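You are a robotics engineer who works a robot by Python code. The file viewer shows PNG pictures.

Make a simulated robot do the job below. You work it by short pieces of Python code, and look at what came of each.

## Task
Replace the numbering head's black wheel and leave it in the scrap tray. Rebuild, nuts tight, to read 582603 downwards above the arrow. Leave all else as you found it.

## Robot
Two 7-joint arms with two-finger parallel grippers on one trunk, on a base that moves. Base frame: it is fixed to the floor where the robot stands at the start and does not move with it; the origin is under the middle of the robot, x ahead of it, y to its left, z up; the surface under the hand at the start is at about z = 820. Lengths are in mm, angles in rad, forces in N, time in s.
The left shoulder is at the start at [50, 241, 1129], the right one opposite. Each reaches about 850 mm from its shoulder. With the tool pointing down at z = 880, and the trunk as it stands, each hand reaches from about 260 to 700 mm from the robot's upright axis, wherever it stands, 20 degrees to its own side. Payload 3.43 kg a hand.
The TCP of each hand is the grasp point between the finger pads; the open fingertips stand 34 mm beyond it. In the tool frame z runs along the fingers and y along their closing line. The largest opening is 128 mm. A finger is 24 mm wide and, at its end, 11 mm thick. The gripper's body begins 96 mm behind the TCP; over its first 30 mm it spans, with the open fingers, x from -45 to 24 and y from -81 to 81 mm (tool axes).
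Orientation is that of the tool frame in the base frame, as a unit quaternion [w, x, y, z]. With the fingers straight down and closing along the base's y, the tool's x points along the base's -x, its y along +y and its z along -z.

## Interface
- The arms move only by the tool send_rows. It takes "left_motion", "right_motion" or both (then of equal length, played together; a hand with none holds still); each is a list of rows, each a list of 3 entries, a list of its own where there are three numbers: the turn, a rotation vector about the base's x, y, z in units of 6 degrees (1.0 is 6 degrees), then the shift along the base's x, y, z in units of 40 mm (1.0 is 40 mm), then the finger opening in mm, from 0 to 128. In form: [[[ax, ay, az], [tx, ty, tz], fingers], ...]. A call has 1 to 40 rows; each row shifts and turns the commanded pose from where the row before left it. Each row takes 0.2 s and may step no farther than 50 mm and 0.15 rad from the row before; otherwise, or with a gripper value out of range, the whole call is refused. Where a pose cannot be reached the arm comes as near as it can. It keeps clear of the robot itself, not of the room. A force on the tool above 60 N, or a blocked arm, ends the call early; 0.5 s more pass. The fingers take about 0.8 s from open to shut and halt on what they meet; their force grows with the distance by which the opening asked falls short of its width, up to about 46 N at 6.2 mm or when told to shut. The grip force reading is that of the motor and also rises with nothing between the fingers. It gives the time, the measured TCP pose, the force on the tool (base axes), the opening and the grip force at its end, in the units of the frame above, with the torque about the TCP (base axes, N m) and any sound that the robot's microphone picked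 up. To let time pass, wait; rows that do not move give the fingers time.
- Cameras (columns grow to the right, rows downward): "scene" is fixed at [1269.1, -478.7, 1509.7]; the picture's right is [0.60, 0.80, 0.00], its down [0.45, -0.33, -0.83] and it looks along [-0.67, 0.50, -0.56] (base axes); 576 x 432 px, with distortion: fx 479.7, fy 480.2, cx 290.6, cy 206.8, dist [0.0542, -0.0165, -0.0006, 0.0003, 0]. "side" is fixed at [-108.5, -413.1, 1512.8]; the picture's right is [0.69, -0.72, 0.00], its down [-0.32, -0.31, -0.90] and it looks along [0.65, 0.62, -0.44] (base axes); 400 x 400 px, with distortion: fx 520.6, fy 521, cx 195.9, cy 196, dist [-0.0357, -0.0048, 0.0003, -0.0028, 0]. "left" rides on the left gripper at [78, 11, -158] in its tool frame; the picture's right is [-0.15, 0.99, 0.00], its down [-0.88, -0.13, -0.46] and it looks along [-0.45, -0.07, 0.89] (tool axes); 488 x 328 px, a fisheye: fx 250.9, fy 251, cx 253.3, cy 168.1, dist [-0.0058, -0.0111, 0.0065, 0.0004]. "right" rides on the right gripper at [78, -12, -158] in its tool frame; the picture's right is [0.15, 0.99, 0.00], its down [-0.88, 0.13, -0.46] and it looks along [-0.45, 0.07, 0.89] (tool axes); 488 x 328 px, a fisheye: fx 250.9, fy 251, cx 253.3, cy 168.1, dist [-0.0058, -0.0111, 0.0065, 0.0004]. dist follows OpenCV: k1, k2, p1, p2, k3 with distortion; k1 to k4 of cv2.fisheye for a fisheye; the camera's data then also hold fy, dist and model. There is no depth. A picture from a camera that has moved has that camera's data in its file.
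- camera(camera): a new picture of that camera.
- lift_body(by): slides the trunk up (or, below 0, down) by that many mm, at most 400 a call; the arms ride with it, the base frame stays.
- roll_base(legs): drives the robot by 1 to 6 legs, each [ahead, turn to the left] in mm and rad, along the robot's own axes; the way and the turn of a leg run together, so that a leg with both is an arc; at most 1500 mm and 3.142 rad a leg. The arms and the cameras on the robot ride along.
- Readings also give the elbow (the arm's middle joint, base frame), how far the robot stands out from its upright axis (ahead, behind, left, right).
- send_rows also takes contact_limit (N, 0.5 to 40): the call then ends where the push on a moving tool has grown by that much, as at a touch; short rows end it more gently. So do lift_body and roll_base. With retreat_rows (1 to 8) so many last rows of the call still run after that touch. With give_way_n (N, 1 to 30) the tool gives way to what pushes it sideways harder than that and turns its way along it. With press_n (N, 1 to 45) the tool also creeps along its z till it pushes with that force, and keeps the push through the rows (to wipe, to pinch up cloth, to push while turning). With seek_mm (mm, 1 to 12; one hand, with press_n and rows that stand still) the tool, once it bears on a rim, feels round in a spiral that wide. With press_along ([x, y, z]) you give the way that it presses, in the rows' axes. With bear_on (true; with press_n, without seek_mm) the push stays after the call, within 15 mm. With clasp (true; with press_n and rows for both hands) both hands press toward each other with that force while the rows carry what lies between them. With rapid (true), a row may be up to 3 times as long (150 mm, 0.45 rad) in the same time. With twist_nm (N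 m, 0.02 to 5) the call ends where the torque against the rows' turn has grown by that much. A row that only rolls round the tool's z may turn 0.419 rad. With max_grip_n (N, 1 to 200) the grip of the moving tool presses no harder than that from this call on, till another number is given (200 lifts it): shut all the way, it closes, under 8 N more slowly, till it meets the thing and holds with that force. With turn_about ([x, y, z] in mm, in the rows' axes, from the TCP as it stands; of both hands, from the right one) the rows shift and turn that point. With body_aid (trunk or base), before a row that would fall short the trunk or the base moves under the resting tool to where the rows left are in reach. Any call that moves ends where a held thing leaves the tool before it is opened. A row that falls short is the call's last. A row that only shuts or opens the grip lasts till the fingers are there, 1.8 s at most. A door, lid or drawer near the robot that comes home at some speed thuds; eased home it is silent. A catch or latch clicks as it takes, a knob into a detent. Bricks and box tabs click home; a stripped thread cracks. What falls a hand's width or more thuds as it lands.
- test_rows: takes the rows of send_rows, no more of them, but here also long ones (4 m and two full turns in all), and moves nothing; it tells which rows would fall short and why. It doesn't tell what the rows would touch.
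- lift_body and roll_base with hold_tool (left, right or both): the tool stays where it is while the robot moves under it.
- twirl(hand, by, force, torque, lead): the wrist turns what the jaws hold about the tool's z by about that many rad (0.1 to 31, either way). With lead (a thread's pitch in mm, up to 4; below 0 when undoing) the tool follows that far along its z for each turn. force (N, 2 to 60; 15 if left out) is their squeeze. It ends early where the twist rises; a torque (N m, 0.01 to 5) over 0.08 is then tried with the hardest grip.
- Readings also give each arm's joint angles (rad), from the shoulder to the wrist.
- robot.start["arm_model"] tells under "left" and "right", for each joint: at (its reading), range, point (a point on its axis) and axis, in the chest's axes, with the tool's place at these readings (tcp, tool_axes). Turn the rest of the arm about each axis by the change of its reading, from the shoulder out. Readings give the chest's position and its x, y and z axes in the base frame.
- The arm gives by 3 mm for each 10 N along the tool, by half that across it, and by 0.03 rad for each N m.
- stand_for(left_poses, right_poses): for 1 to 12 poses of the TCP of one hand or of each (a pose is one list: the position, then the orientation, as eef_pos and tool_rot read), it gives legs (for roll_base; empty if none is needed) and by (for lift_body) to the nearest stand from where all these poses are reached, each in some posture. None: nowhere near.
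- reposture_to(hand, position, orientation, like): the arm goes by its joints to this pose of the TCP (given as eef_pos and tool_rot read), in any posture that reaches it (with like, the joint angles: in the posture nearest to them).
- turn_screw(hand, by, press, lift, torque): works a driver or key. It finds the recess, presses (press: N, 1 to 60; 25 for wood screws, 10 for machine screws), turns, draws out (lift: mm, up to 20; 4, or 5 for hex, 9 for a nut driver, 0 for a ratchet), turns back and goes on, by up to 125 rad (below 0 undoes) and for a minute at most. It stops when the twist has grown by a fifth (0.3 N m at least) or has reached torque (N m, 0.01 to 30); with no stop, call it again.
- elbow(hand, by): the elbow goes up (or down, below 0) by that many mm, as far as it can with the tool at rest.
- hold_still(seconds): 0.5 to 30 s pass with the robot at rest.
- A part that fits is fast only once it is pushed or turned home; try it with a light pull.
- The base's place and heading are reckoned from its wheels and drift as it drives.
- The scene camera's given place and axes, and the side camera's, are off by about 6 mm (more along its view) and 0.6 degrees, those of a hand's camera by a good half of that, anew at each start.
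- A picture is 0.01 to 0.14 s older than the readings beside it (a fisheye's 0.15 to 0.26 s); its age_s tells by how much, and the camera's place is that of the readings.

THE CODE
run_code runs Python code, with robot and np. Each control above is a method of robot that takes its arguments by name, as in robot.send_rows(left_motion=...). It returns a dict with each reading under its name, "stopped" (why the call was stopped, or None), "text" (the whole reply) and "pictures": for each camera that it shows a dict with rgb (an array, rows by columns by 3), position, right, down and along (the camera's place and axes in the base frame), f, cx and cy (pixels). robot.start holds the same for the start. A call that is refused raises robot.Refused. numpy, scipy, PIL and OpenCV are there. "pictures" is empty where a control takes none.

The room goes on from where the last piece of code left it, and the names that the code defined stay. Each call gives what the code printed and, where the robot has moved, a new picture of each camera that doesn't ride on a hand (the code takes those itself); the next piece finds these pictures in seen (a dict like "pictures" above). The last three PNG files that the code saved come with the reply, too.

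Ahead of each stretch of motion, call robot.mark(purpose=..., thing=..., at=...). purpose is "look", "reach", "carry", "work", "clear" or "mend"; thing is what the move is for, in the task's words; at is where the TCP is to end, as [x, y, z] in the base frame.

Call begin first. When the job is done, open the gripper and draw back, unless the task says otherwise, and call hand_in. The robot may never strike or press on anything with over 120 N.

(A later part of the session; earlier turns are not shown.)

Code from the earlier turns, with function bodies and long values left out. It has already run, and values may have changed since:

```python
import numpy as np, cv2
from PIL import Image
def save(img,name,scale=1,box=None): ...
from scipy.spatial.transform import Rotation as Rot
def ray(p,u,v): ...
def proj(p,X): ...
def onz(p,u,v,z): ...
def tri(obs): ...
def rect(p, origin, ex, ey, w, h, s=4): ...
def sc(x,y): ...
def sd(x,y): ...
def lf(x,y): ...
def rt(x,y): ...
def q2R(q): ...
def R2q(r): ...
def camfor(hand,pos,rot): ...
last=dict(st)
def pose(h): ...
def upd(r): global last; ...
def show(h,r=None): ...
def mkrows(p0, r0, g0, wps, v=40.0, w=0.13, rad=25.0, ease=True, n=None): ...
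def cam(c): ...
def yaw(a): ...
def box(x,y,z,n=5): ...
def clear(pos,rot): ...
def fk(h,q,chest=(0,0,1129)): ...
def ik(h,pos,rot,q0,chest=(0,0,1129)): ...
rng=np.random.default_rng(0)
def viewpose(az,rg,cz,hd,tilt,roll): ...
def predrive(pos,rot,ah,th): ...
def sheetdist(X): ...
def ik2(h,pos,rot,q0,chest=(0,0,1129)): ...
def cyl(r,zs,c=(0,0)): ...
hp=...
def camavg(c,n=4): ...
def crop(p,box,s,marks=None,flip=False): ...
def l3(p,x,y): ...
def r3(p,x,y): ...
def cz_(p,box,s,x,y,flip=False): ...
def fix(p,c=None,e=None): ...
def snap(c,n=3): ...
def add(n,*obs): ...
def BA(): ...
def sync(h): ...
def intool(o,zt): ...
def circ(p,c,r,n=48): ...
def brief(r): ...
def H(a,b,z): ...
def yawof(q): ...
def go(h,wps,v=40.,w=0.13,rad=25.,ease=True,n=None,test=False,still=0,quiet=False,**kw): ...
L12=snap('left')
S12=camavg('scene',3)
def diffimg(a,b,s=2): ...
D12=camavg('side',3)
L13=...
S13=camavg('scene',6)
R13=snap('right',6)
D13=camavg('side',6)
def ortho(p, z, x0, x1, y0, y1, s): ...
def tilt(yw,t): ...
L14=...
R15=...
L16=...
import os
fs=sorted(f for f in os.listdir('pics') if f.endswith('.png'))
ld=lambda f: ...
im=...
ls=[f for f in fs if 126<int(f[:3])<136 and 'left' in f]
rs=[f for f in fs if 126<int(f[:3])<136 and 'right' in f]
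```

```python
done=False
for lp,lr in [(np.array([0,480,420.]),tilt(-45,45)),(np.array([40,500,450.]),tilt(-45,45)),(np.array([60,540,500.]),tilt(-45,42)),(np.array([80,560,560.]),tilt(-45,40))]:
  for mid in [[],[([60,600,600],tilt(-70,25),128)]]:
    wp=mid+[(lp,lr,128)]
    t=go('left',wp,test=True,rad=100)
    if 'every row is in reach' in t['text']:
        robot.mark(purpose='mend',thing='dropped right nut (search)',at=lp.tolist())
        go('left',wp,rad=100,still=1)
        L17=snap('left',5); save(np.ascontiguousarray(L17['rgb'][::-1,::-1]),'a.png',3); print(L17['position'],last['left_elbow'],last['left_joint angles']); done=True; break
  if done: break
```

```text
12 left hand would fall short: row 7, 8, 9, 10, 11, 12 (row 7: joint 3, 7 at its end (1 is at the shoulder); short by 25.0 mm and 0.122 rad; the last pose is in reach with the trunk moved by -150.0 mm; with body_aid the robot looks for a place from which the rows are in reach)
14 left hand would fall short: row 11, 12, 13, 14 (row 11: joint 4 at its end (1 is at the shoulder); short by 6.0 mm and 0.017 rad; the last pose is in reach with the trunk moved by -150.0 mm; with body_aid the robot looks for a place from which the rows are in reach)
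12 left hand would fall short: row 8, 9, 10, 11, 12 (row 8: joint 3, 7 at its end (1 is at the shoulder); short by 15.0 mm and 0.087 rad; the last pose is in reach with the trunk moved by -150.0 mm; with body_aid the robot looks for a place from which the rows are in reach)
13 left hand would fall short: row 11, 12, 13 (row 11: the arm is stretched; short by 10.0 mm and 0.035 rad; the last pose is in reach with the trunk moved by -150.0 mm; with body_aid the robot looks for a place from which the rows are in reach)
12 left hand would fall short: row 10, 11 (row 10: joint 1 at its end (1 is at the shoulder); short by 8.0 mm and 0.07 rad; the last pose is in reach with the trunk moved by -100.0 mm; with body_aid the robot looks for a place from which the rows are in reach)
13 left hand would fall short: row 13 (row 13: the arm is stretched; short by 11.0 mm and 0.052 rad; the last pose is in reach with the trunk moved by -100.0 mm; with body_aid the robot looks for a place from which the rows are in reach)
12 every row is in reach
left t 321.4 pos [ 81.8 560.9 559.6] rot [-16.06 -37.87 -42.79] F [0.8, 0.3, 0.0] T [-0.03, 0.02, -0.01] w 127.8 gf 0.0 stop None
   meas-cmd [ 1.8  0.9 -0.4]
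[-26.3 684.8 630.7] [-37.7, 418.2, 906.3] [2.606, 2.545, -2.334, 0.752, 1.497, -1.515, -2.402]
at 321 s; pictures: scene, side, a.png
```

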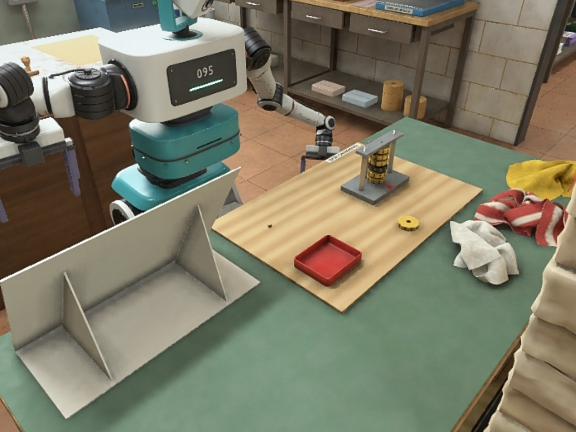

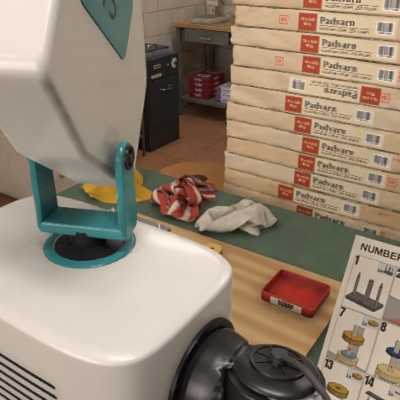

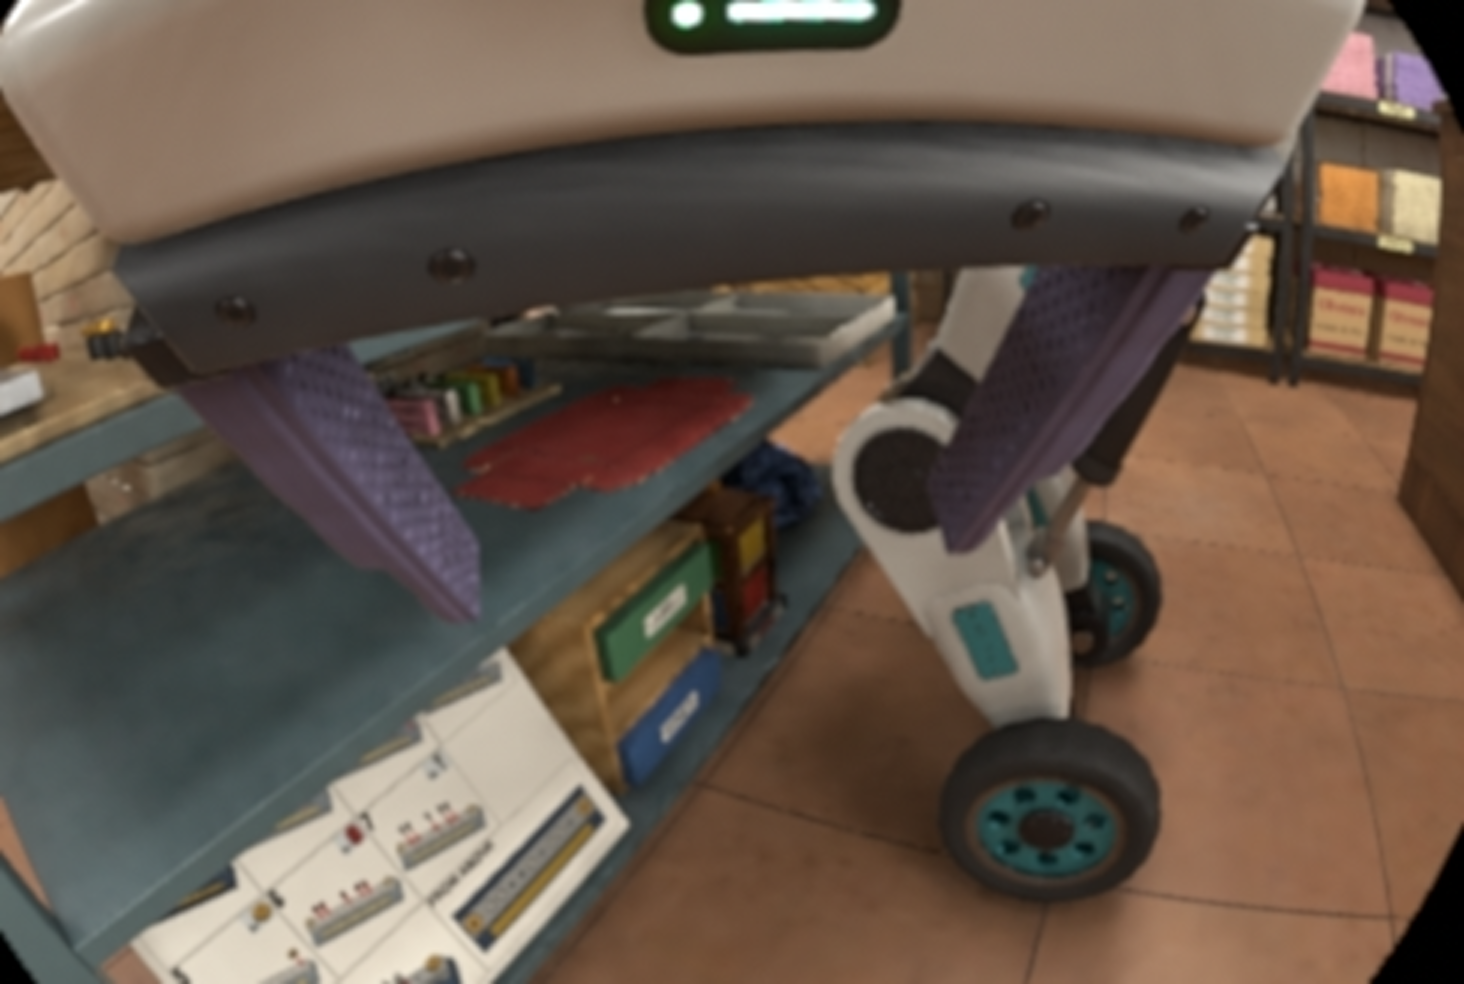

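```python
def yel(p):
    lab=cv2.cvtColor(p['rgb'].astype(np.float32)/255,cv2.COLOR_RGB2Lab)
    f=lab[...,2]-1.0*lab[...,1]
    r=cv2.GaussianBlur(f,(0,0),1.0)-cv2.medianBlur(np.clip(f*2+100,0,255).astype(np.uint8),13)/2+50
    floor=cv2.medianBlur(np.clip(lab[...,1]*4,0,255).astype(np.uint8),13)/4>8
    return r,floor
ims=[]
for nm,p in [('L12',L12),('L13',L13),('L14',L14),('L16',L16),('L17',L17),('R15',R15),('R13',R13),('S13',S13),('D13',D13)]:
    r,fl=yel(p); m=r*fl; pk=(m==cv2.dilate(m,np.ones((9,9))))&(m>3.5)
    out=[]
    for v,u in zip(*np.nonzero(pk)):
        out.append((round(float(m[v,u]),1),int(u),int(v),onz(p,u,v,5)[:2].round().tolist()))
    out.sort(reverse=True); print(nm,out[:6])
    if p['rgb'].shape[0]==328: ims.append(np.clip(p['rgb']*.35+np.clip(m,0,10)[...,None]*np.array([0,25,25]),0,255).astype(np.uint8))
Image.fromarray(np.vstack([np.hstack(ims[:3]),np.hstack(ims[3:6])])).save('a.png')
```

```text
L12 [(10.9, 23, 16, [1253.0, -866.0]), (9.1, 1, 280, [5429.0, -45.0]), (8.0, 10, 262, [4151.0, 10.0]), (7.7, 15, 267, [4155.0, 107.0]), (7.5, 145, 235, [1678.0, 809.0]), (7.5, 46, 38, [1204.0, -564.0])]
L13 [(12.4, 378, 142, [265.0, 1106.0]), (7.2, 426, 139, [220.0, 1430.0]), (7.0, 358, 137, [248.0, 987.0]), (6.6, 143, 165, [448.0, -140.0]), (5.2, 101, 214, [770.0, -473.0]), (5.1, 119, 190, [602.0, -312.0])]
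L14 [(3.6, 143, 166, [-750.0, 755.0])]
L16 [(4.4, 484, 50, [813.0, -134.0])]
L17 [(11.3, 45, 271, [2736.0, 20414.0]), (9.7, 49, 229, [-694.0, -4392.0]), (9.6, 25, 295, [1039.0, 5466.0]), (8.8, 348, 183, [1919.0, -310.0]), (8.7, 46, 255, [-3225.0, -22622.0]), (8.4, 27, 310, [711.0, 4067.0])]
R15 [(10.5, 383, 190, [547.0, 432.0]), (9.6, 356, 167, [461.0, 213.0]), (9.3, 470, 327, [2044.0, 2961.0]), (7.5, 148, 139, [559.0, -849.0]), (7.2, 481, 322, [2013.0, 3253.0]), (6.7, 481, 327, [2150.0, 3433.0])]
R13 [(12.2, 159, 9, [1456.0, 401.0]), (10.4, 242, 128, [2070.0, 2094.0]), (9.6, 228, 137, [2428.0, 2283.0]), (8.4, 116, 167, [7374.0, 3076.0]), (7.7, 142, 1, [1484.0, 289.0]), (7.2, 207, 145, [2964.0, 2452.0])]
S13 [(20.0, 538, 215, [333.0, 1896.0]), (14.2, 515, 222, [297.0, 1738.0]), (14.0, 505, 208, [188.0, 1816.0]), (12.9, 497, 205, [144.0, 1807.0]), (12.0, 525, 219, [313.0, 1806.0]), (11.1, 510, 198, [145.0, 1930.0])]
D13 [(13.0, 220, 249, [1717.0, 1166.0]), (12.3, 308, 33, [8384.0, 4922.0]), (12.1, 149, 197, [1872.0, 1923.0]), (11.5, 310, 54, [6715.0, 3808.0]), (10.5, 309, 11, [11284.0, 6769.0]), (10.1, 175, 204, [1920.0, 1728.0])]
at 321 s; pictures: a.png
```

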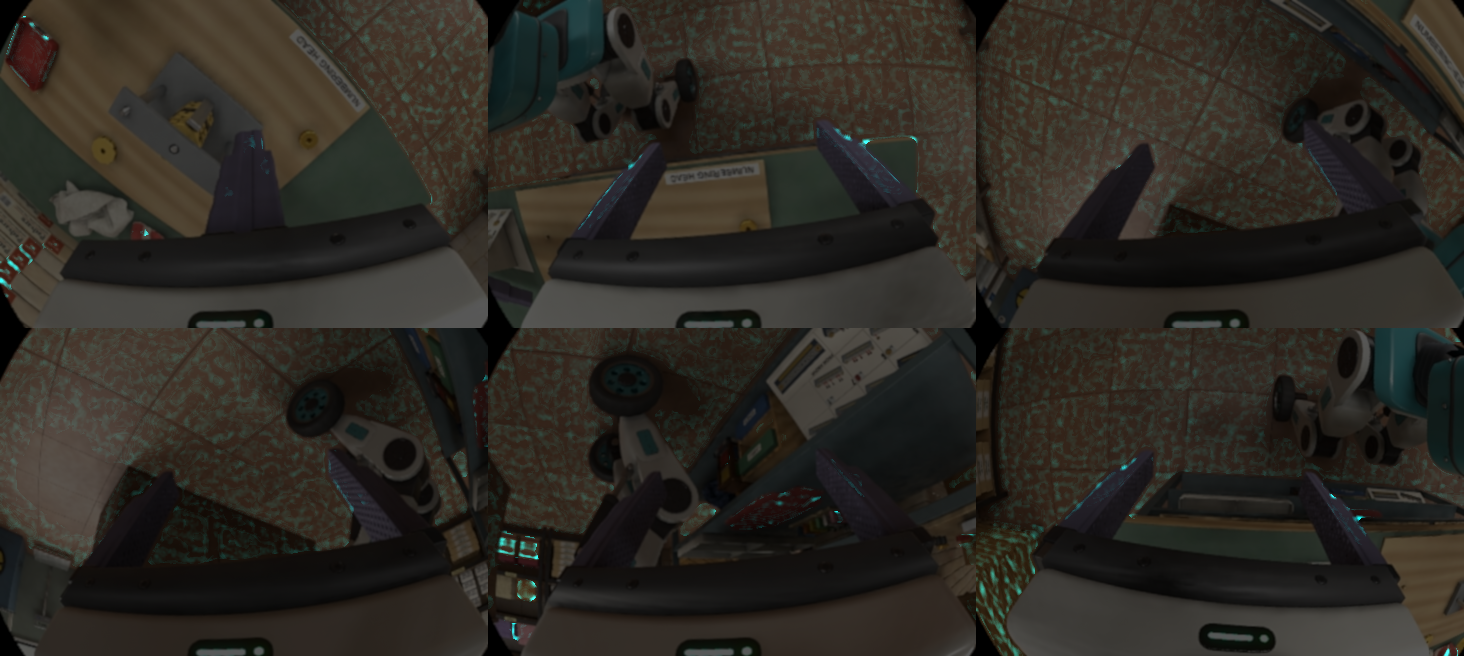

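```python
done=False
for lp,lr in [(np.array([230,960,960.]),tilt(-85,-35)),(np.array([200,950,960.]),tilt(-80,-33)),(np.array([160,940,960.]),tilt(-80,-30))]:
  for mid in [[([40,700,800],tilt(-60,5),128),([80,860,930],tilt(-75,-20),128)]]:
    wp=mid+[(lp,lr,128)]
    t=go('left',wp,test=True,rad=100)
    if 'every row is in reach' in t['text']:
        robot.mark(purpose='mend',thing='dropped right nut (search)',at=lp.tolist())
        go('left',wp,rad=100,still=1)
        L18=snap('left',5); save(L18['rgb'],'a.png',3); print(L18['position'],last['left_elbow'],last['left_joint angles']); done=True; break
  if done: break
lp,lr=np.array([440,-520,1090.]),tilt(0,5)
print(sheetdist(lp+lr.apply(np.vstack([hp,[[0,75,34],[0,-75,34]]]))))
t=go('right',[(lp,lr,128)],test=True)
if 'every row is in reach' in t['text']:
    robot.mark(purpose='mend',thing='dropped right nut (search)',at=lp.tolist())
    go('right',[(lp,lr,128)],still=1)
    R18=snap('right',5); save(R18['rgb'],'b.png',3)
```

```text
19 every row is in reach
left t 325.8 pos [230.3 961.9 960.3] rot [ 25.73  28.27 -81.64] F [0.4, 0.6, -0.2] T [0.01, 0.0, 0.0] w 127.8 gf 0.0 stop None
   meas-cmd [0.3 1.9 0.3]
[ 244.5  938.8 1134.3] [100.6, 566.8, 1131.0] [1.784, 1.487, -1.677, 0.66, 1.105, -1.175, -2.412]
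176.0560264927574
7 right hand would fall short: row 7 (row 7: joint 6, 7 at its end (1 is at the shoulder); short by 9.0 mm and 0.017 rad; another posture of the arm reaches the last pose; with body_aid the robot looks for a place from which the rows are in reach)
at 326 s; pictures: scene, side, a.png
```

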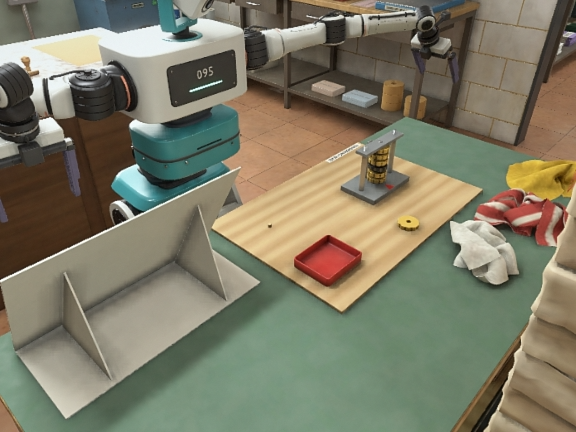

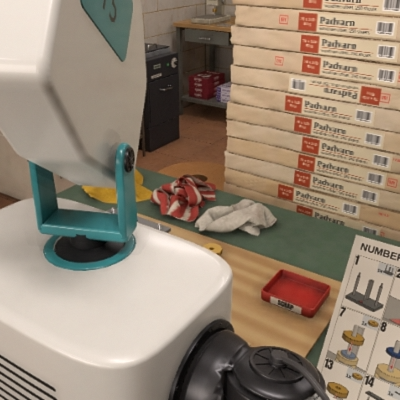

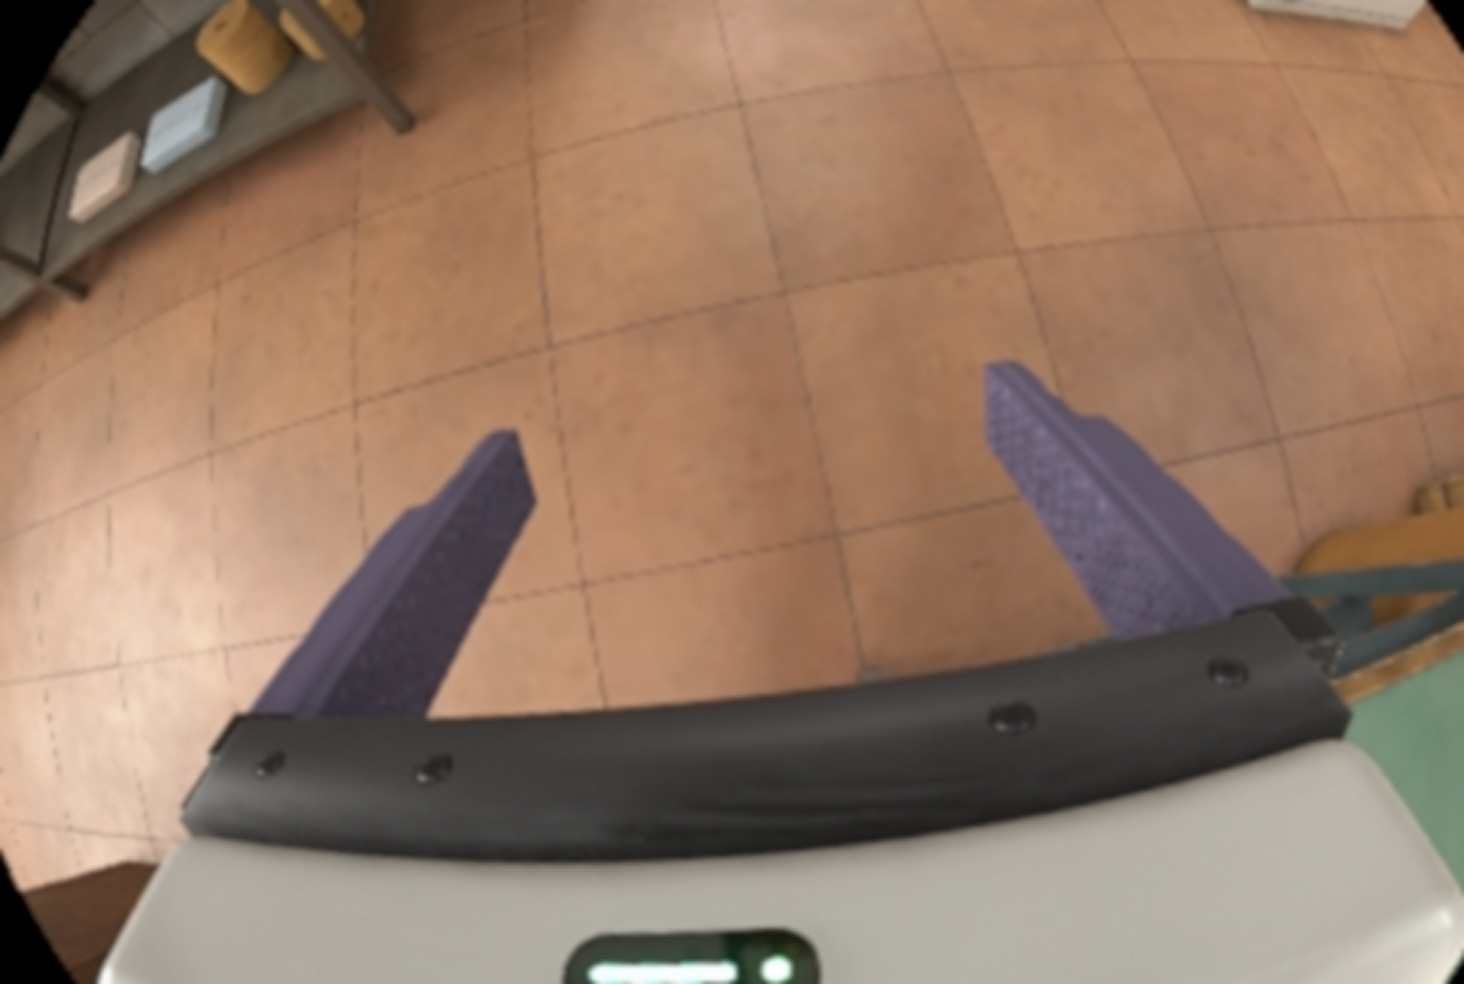

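```python
for lp,lr in [(np.array([520,-600,1040.]),tilt(-12,8)),(np.array([480,-560,1050.]),tilt(-12,10))]:
    dm=sheetdist(lp+lr.apply(np.vstack([hp,[[0,75,34],[0,-75,34]]])));print(dm)
    t=go('right',[(lp,lr,128)],test=True)
    if 'every row is in reach' in t['text'] and dm>60:
        robot.mark(purpose='mend',thing='dropped right nut (search)',at=lp.tolist())
        go('right',[(lp,lr,128)],still=1)
        R18=snap('right',5); save(R18['rgb'],'b.png',3); break
```

```text
84.44758725892044
9 right hand would fall short: row 8, 9 (row 8: joint 7 at its end (1 is at the shoulder); short by 32.0 mm and 0.052 rad; another posture of the arm reaches the last pose; with body_aid the robot looks for a place from which the rows are in reach)
114.59095743174576
8 every row is in reach
right t 327.8 pos [ 480.5 -559.6 1051.3] rot [ -0.92  -9.77 -11.84] F [-0.1, 0.1, -0.5] T [-0.03, -0.02, 0.0] w 128.0 gf 0.1 stop None
   meas-cmd [0.5 0.4 1.3]
at 328 s; pictures: scene, side, b.png
```

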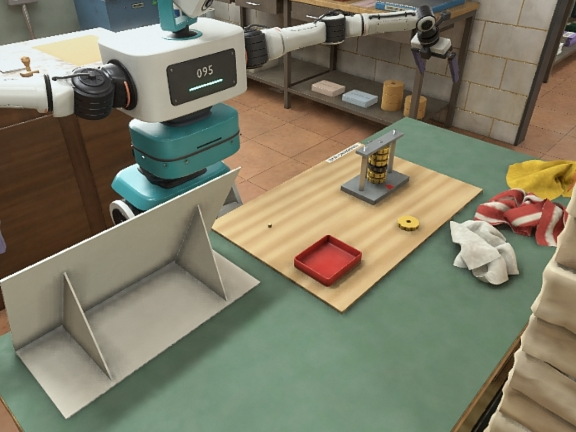

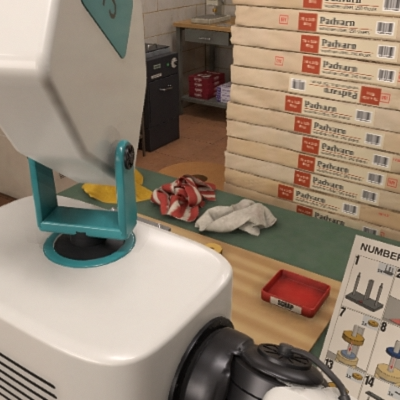

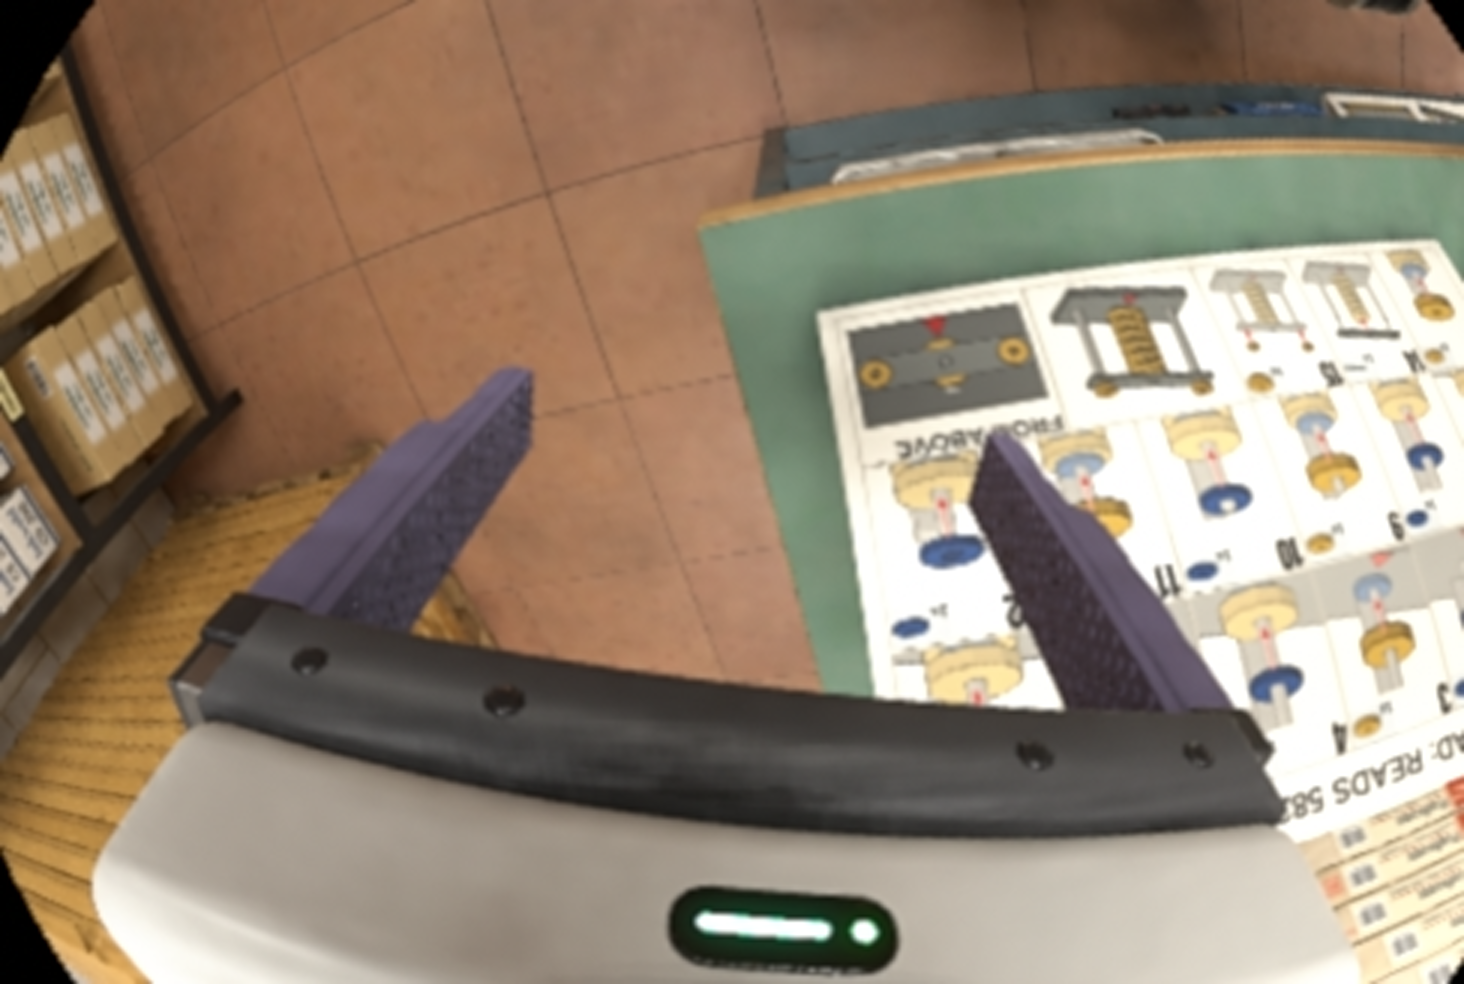

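```python
foot=onz(*r3(fix(L16),139,617),0);print('foot',foot, onz(*l3(fix(R18),775,128),0),onz(*l3(fix(R15),612,431),0))
print('shelf corner',tri([r3(fix(L16),124,594),l3(fix(R18),783,131),l3(fix(R15),622,437)]))
print('cabinet',onz(*r3(fix(L16),1080,568),0),onz(*r3(fix(L16),519,344),0),onz(*l3(fix(L14),583,612),0))
print('left legs',onz(*l3(fix(L18),866,668),0),onz(*l3(fix(L18),1283,583),0))
print('bench leg',onz(*l3(fix(L18),405,130),0),'box',onz(*l3(fix(L18),1255,10),0),onz(*l3(fix(L18),1402,27),0),'roll',onz(*l3(fix(L18),1297,560),0),onz(*l3(fix(L18),1418,500),0))
print('table far edge',onz(S13,450,431,820),onz(S13,530,318,820),'tl',onz(S13,405,118,820))
print('paper',tri([(S13,548,262),(D13,226,180)]))
save(np.ascontiguousarray((255*(L16['rgb']/255.)**.6).astype(np.uint8)[60:170,400:488][::-1,::-1]),'a.png',9)
save(L18['rgb'],'b.png',6,(280,140,488,270))
```

```text
foot [ 529.88 -537.84    0.  ] [ 540.45 -565.03    0.  ] [ 521.53 -568.09    0.  ]
shelf corner (array([ 531.03, -548.55,   49.28]), [5.3, 9.0, 13.6])
cabinet [-799.66  388.99    0.  ] [ -538.66 -1074.94    -0.  ] [-802.3   384.14    0.  ]
left legs [309.95 841.06   0.  ] [1044.51  928.42    0.  ]
bench leg [-567.85 1905.17    0.  ] box [1347.57 2224.06    0.  ] [1931.86 2340.96    0.  ] roll [1079.91  965.57    0.  ] [1424.13 1059.19    0.  ]
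table far edge [1073.71  -32.94  820.  ] [1018.84  275.42  820.  ] tl [230.88 802.26 820.  ]
paper (array([953.62, 468.75, 853.66]), [33.4, 33.4])
at 328 s; pictures: a.png, b.png
```

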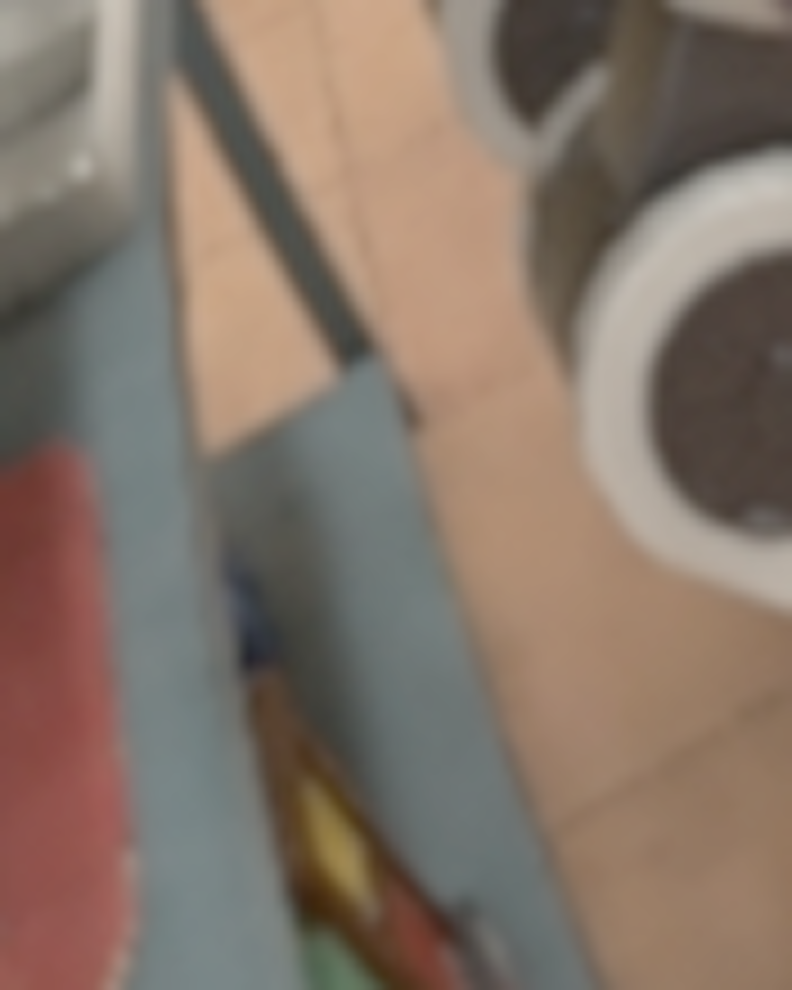

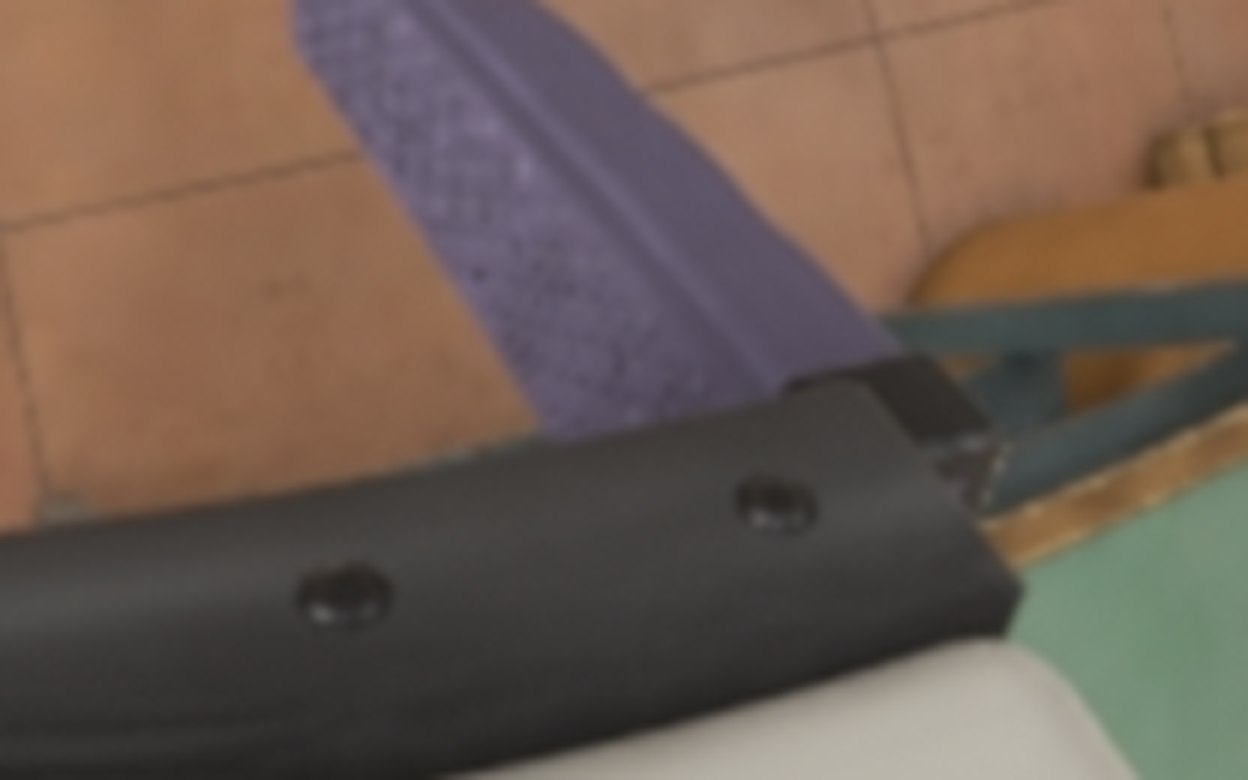

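```python
robot.mark(purpose='mend',thing='dropped right nut (search under the table)',at=[-194,890,960])
r=upd(robot.roll_base(legs=[[-430,0]])); print(r['text'])
for h in ['left','right']: sync(h)
L19=snap('left',4);R19=snap('right',4)
Image.fromarray(np.vstack([cv2.resize(L19['rgb'],None,fx=2.2,fy=2.2),cv2.resize(R19['rgb'],None,fx=2.2,fy=2.2)])).save('a.png')
```

```text
t: 330.5
left_eef_pos: [-188.0, 888.8, 959.8]
left_tool_rot: [-0.223, 0.641, 0.706, 0.202]
left_force: [0.2, 0.1, 0.5]
left_torque: [-0.02, -0.01, 0.05]
left_grip_width: 127.8
left_finger_force: 0.0
left_joint angles: [1.775, 1.489, -1.682, 0.66, 1.114, -1.166, -2.409]
left_elbow: [-316.9, 492.0, 1135.5]
right_eef_pos: [65.3, -632.9, 1052.7]
right_tool_rot: [0.085, 0.103, 0.991, -0.009]
right_force: [-0.4, -0.8, 0.4]
right_torque: [-0.03, 0.04, 0.0]
right_grip_width: 128.0
right_finger_force: 0.1
right_joint angles: [1.063, 1.943, -0.763, 1.642, -1.391, 1.712, -2.967]
right_elbow: [-257.9, -595.6, 1188.5]
trunk travel left (down, up): [-298.0, 103.0]
robot x, y, heading: [-317.1, -64.4, 0.173]
stands out: [373.0, 280.0, 952.0, 703.0]
chest position: [-319.0, -65.1, 1127.2]
chest axes: [[0.9856, 0.1693, -0.0005], [-0.1693, 0.9856, 0.0], [0.0005, 0.0001, 1.0]]
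at 331 s; pictures: scene, side, a.png
```

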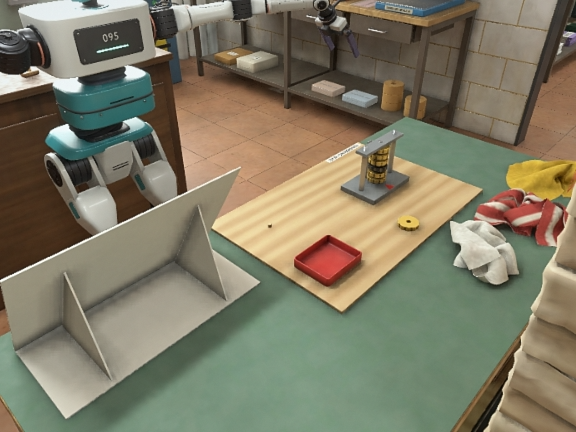

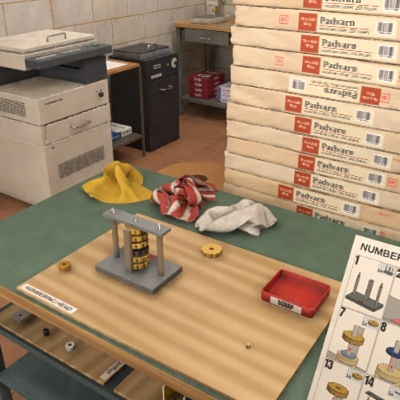

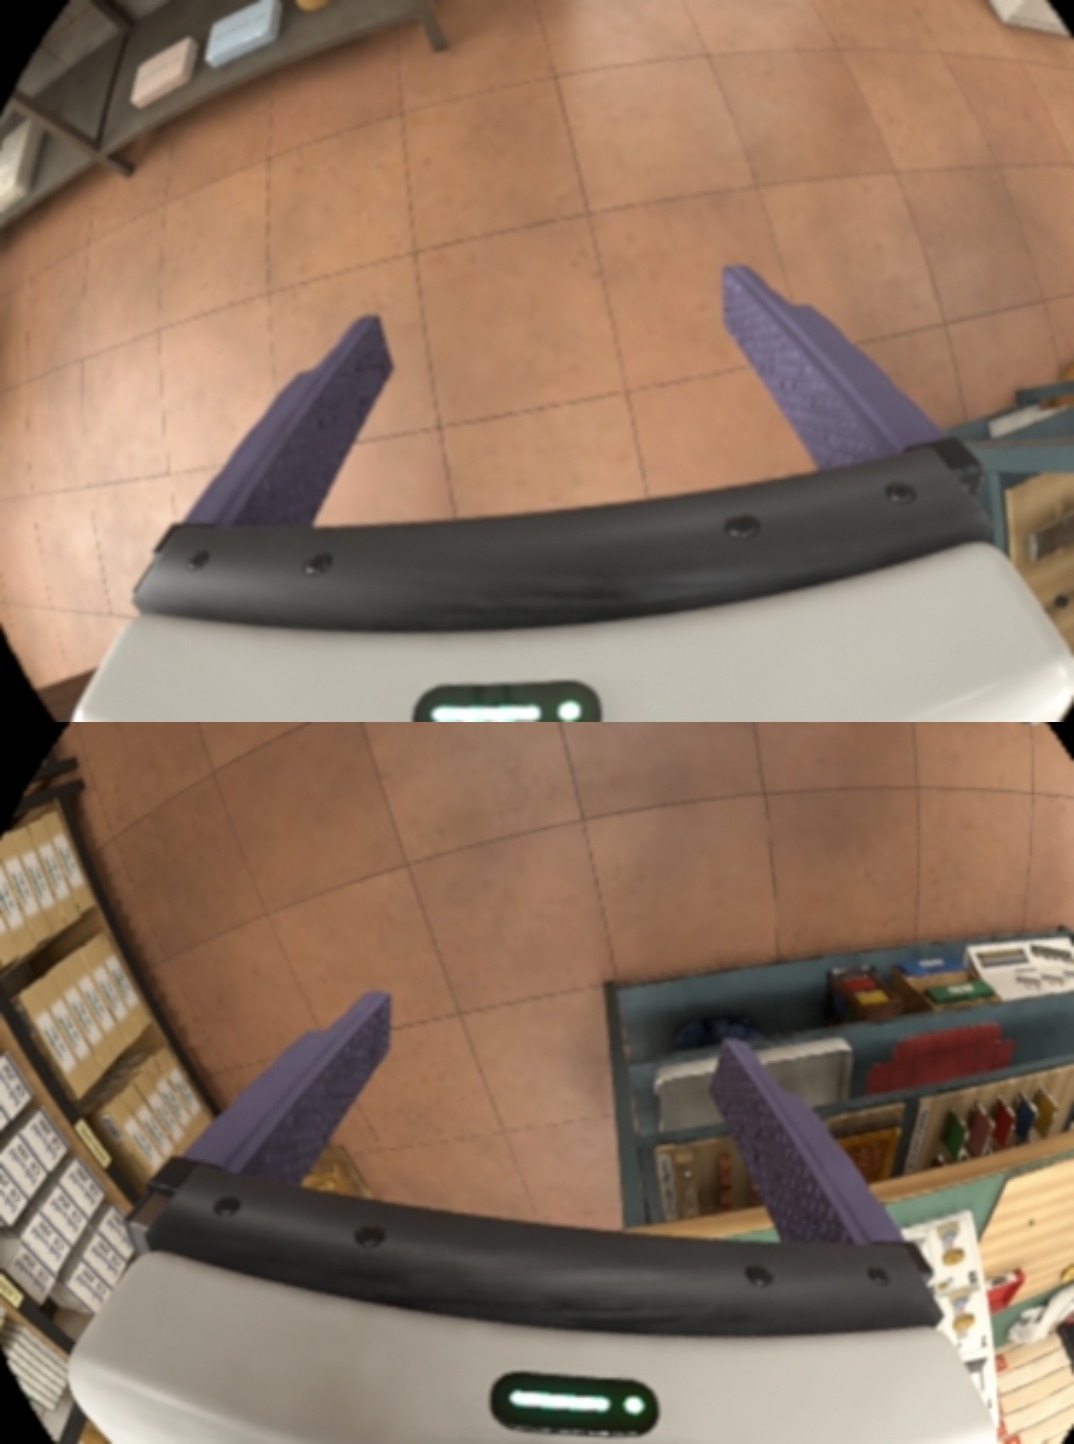

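```python
D19=camavg('side',6);S19=camavg('scene',6)
g=(255*(D19['rgb']/255.)**.75).astype(np.uint8)
save(g,'a.png',7,(0,270,220,400))
save(D19['rgb'],'b.png',7,(70,145,300,250))
save((255*(R19['rgb']/255.)**.7).astype(np.uint8),'c.png',7,(270,80,488,260))
```

```text
at 331 s; pictures: a.png, b.png, c.png
```

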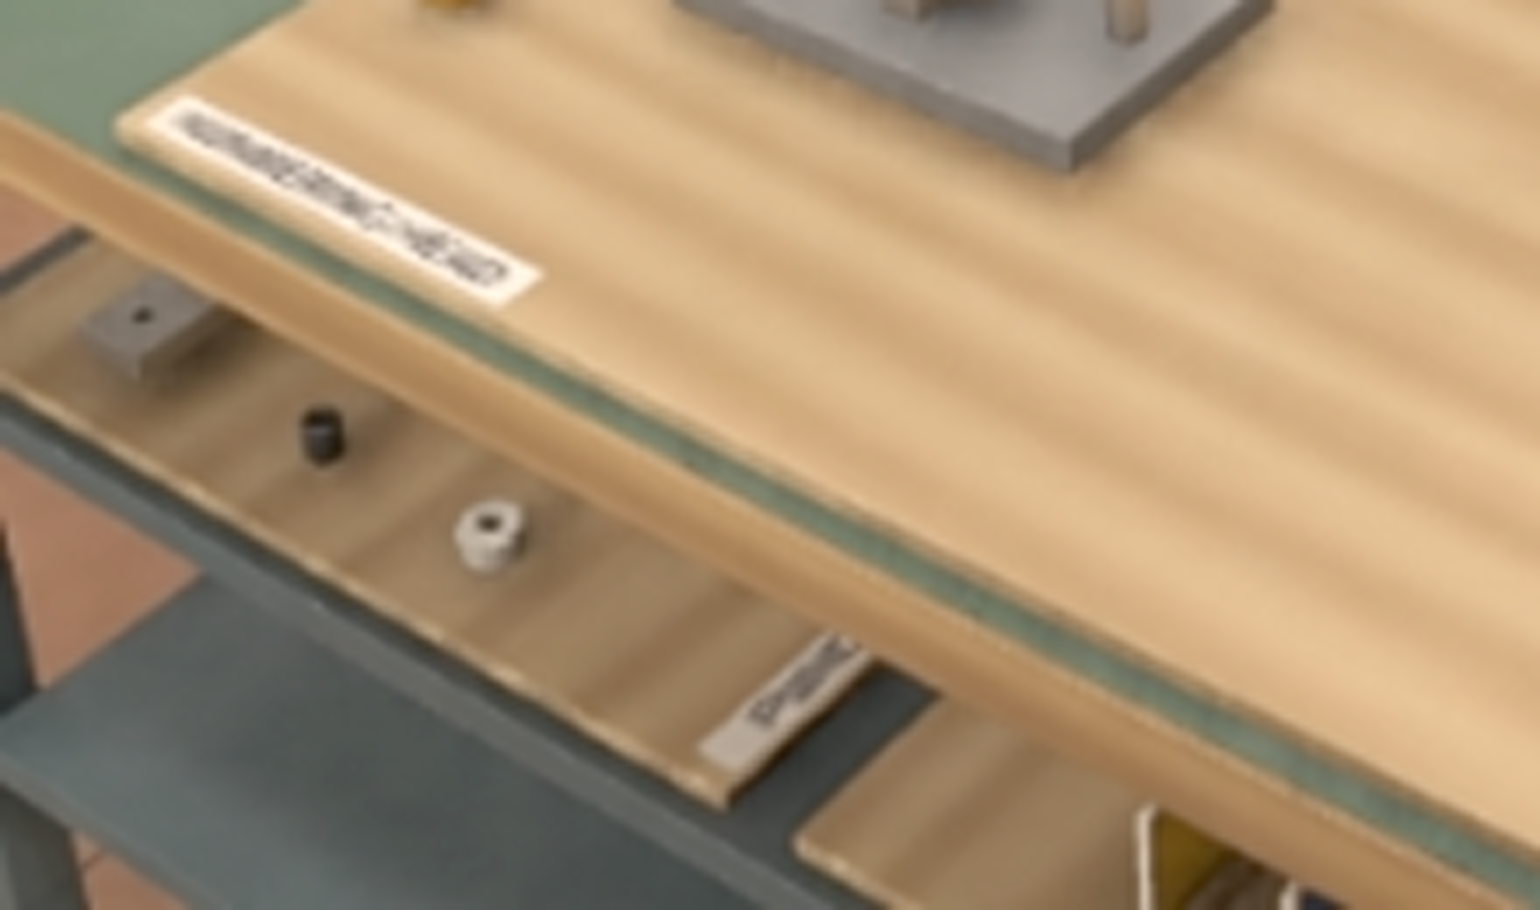

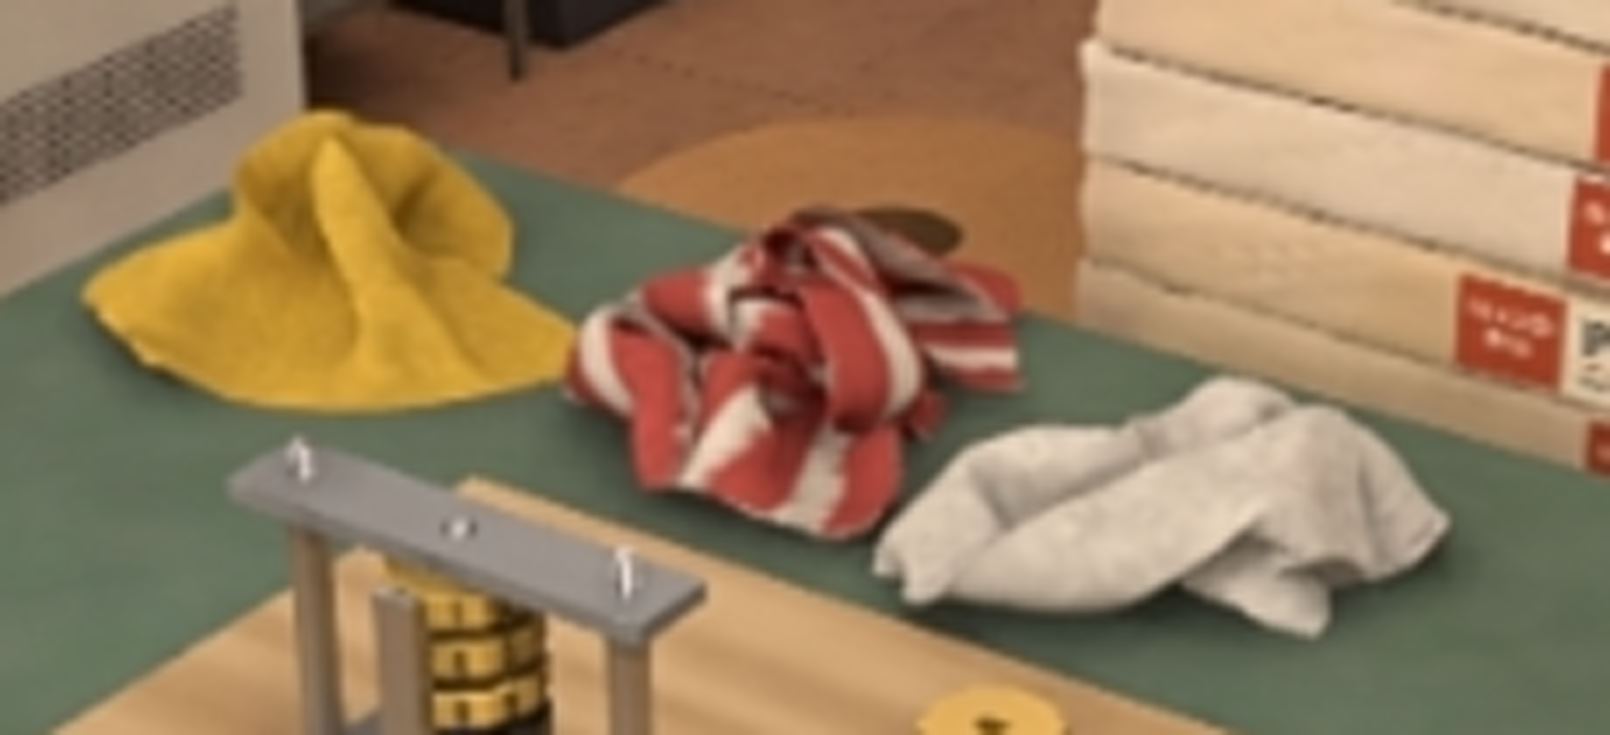

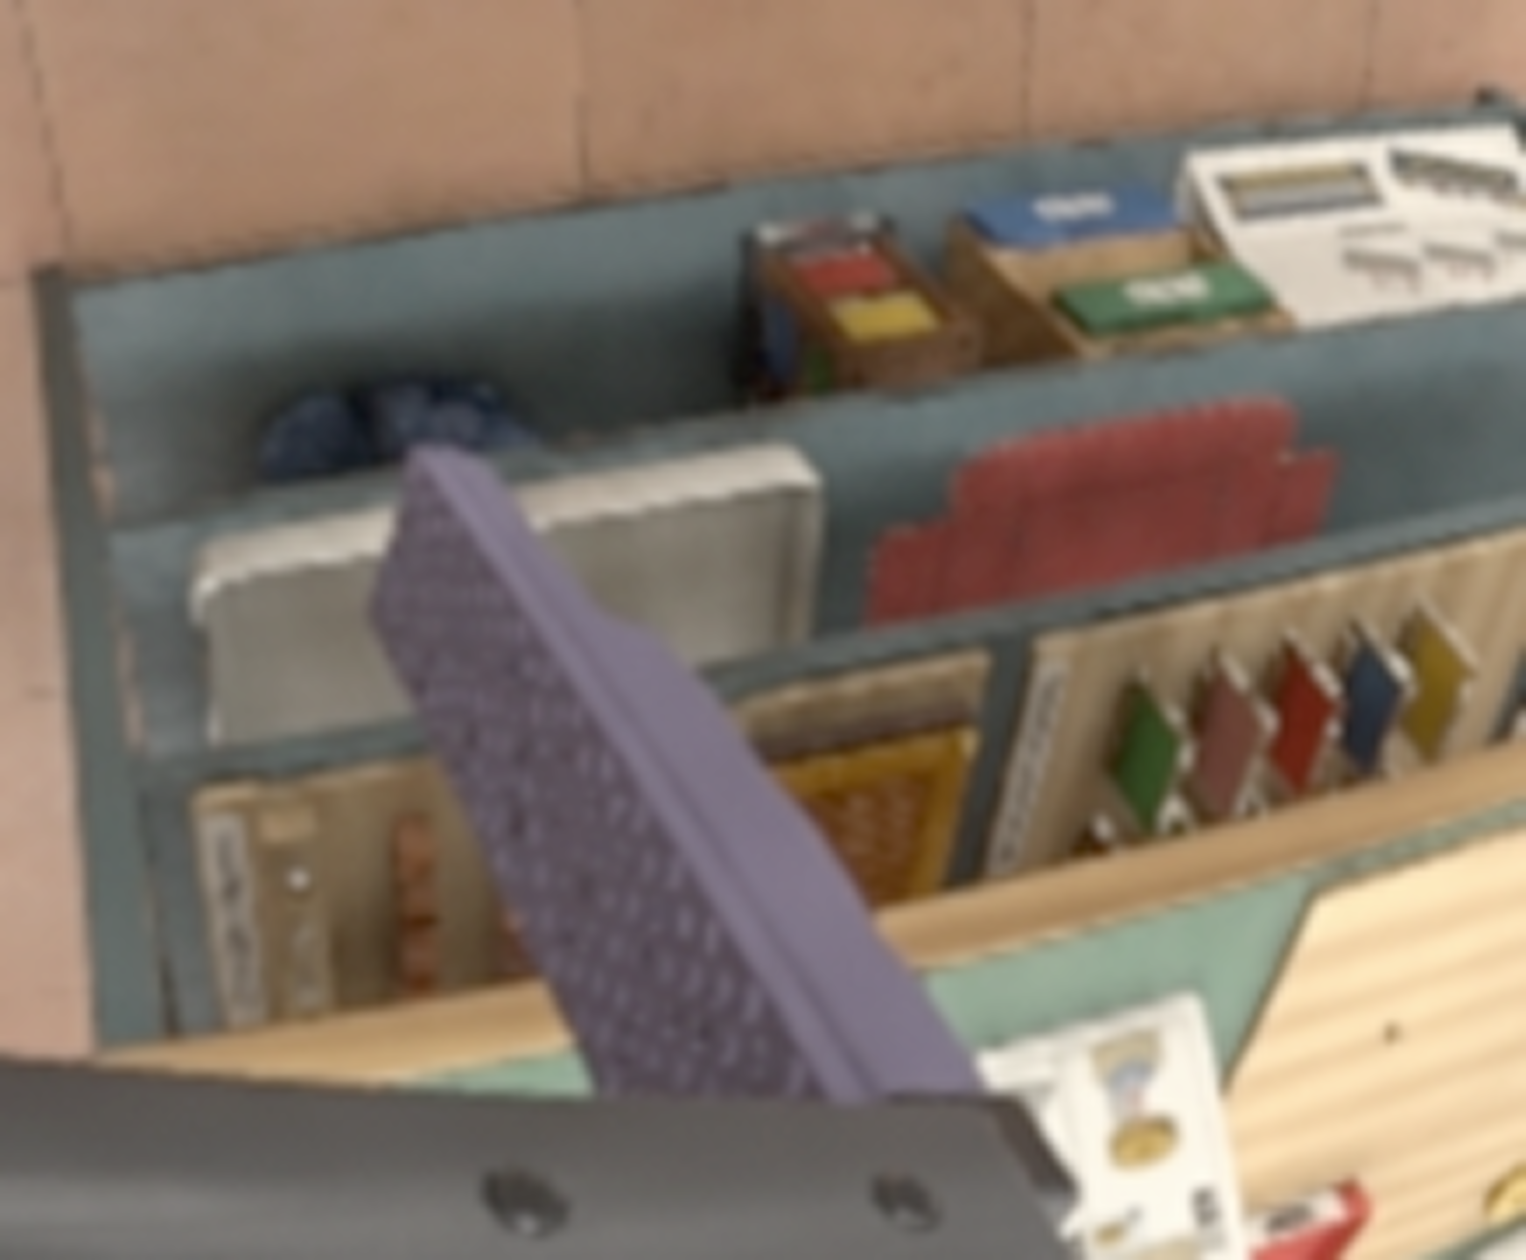

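```python
def robotT():
    c=np.array(last['chest position']); M=np.array(last['chest axes']).T
    return c,Rot.from_matrix(M)
def toR(p,r):  # world -> start-like robot frame (chest at (0,0,1129))
    c,M=robotT(); return M.inv().apply(np.array(p)-c)+[0,0,1129],M.inv()*r
def toW(p,r):
    c,M=robotT(); return M.apply(np.array(p)-[0,0,1129])+c,M*r
rr=tilt(-10,54); wr=np.array([50,385,545.]); pr=wr+rr.apply([0,0,236])
q,e=ik('left',pr,rr,np.array([0,.25,0,.4,0,-.7,0]));print(q,e,fk('left',q)[2][3])
qc=np.array(last['left_joint angles'])
sols=[]
for k in range(30):
    q,e=ik('left',pr,rr,qc+rng.normal(0,1,7))
    if e<1e-3: sols.append((np.abs(q-qc).sum(),q))
sols.sort(key=lambda s:s[0])
for s in sols[:6]: print(s[0].round(1),s[1],fk('left',s[1])[2][3].round())
pw,rw=toW(pr,rr);print(pw,pw+rw.apply([78,11,-158]))
go('left',[(pw+[0,250,150],None,128),(pw,rw,128)],test=True,rad=150)
go('left',[(pw,rw,128)],test=True)
```

```text
[-0.24  0.3  -0.22  0.49 -0.06  0.75  0.3 ] 3.515495786008384e-05 [ -2.89 329.06 835.76]
7.2 [-0.19  0.09  0.68  0.49  2.   -0.88 -2.59] [  6. 282. 824.]
7.4 [-0.23  0.14  0.43  0.49  2.28 -0.83 -2.63] [ -1. 294. 827.]
7.4 [-0.23  0.17  0.34  0.49  2.39 -0.81 -2.66] [ -2. 299. 828.]
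7.4 [-0.24  0.18  0.27  0.49  2.47 -0.8  -2.68] [ -3. 302. 829.]
7.6 [-0.25  0.26 -0.03  0.49  2.84 -0.76 -2.77] [ -5. 319. 833.]
7.9 [-0.    0.48 -1.55  0.49  1.39  0.94 -0.01] [ 49. 368. 845.]
[-144.33  321.9   404.36] [-317.94  333.67  434.21]
31 every row is in reach
22 every row is in reach
at 331 s; pictures: scene, side
```

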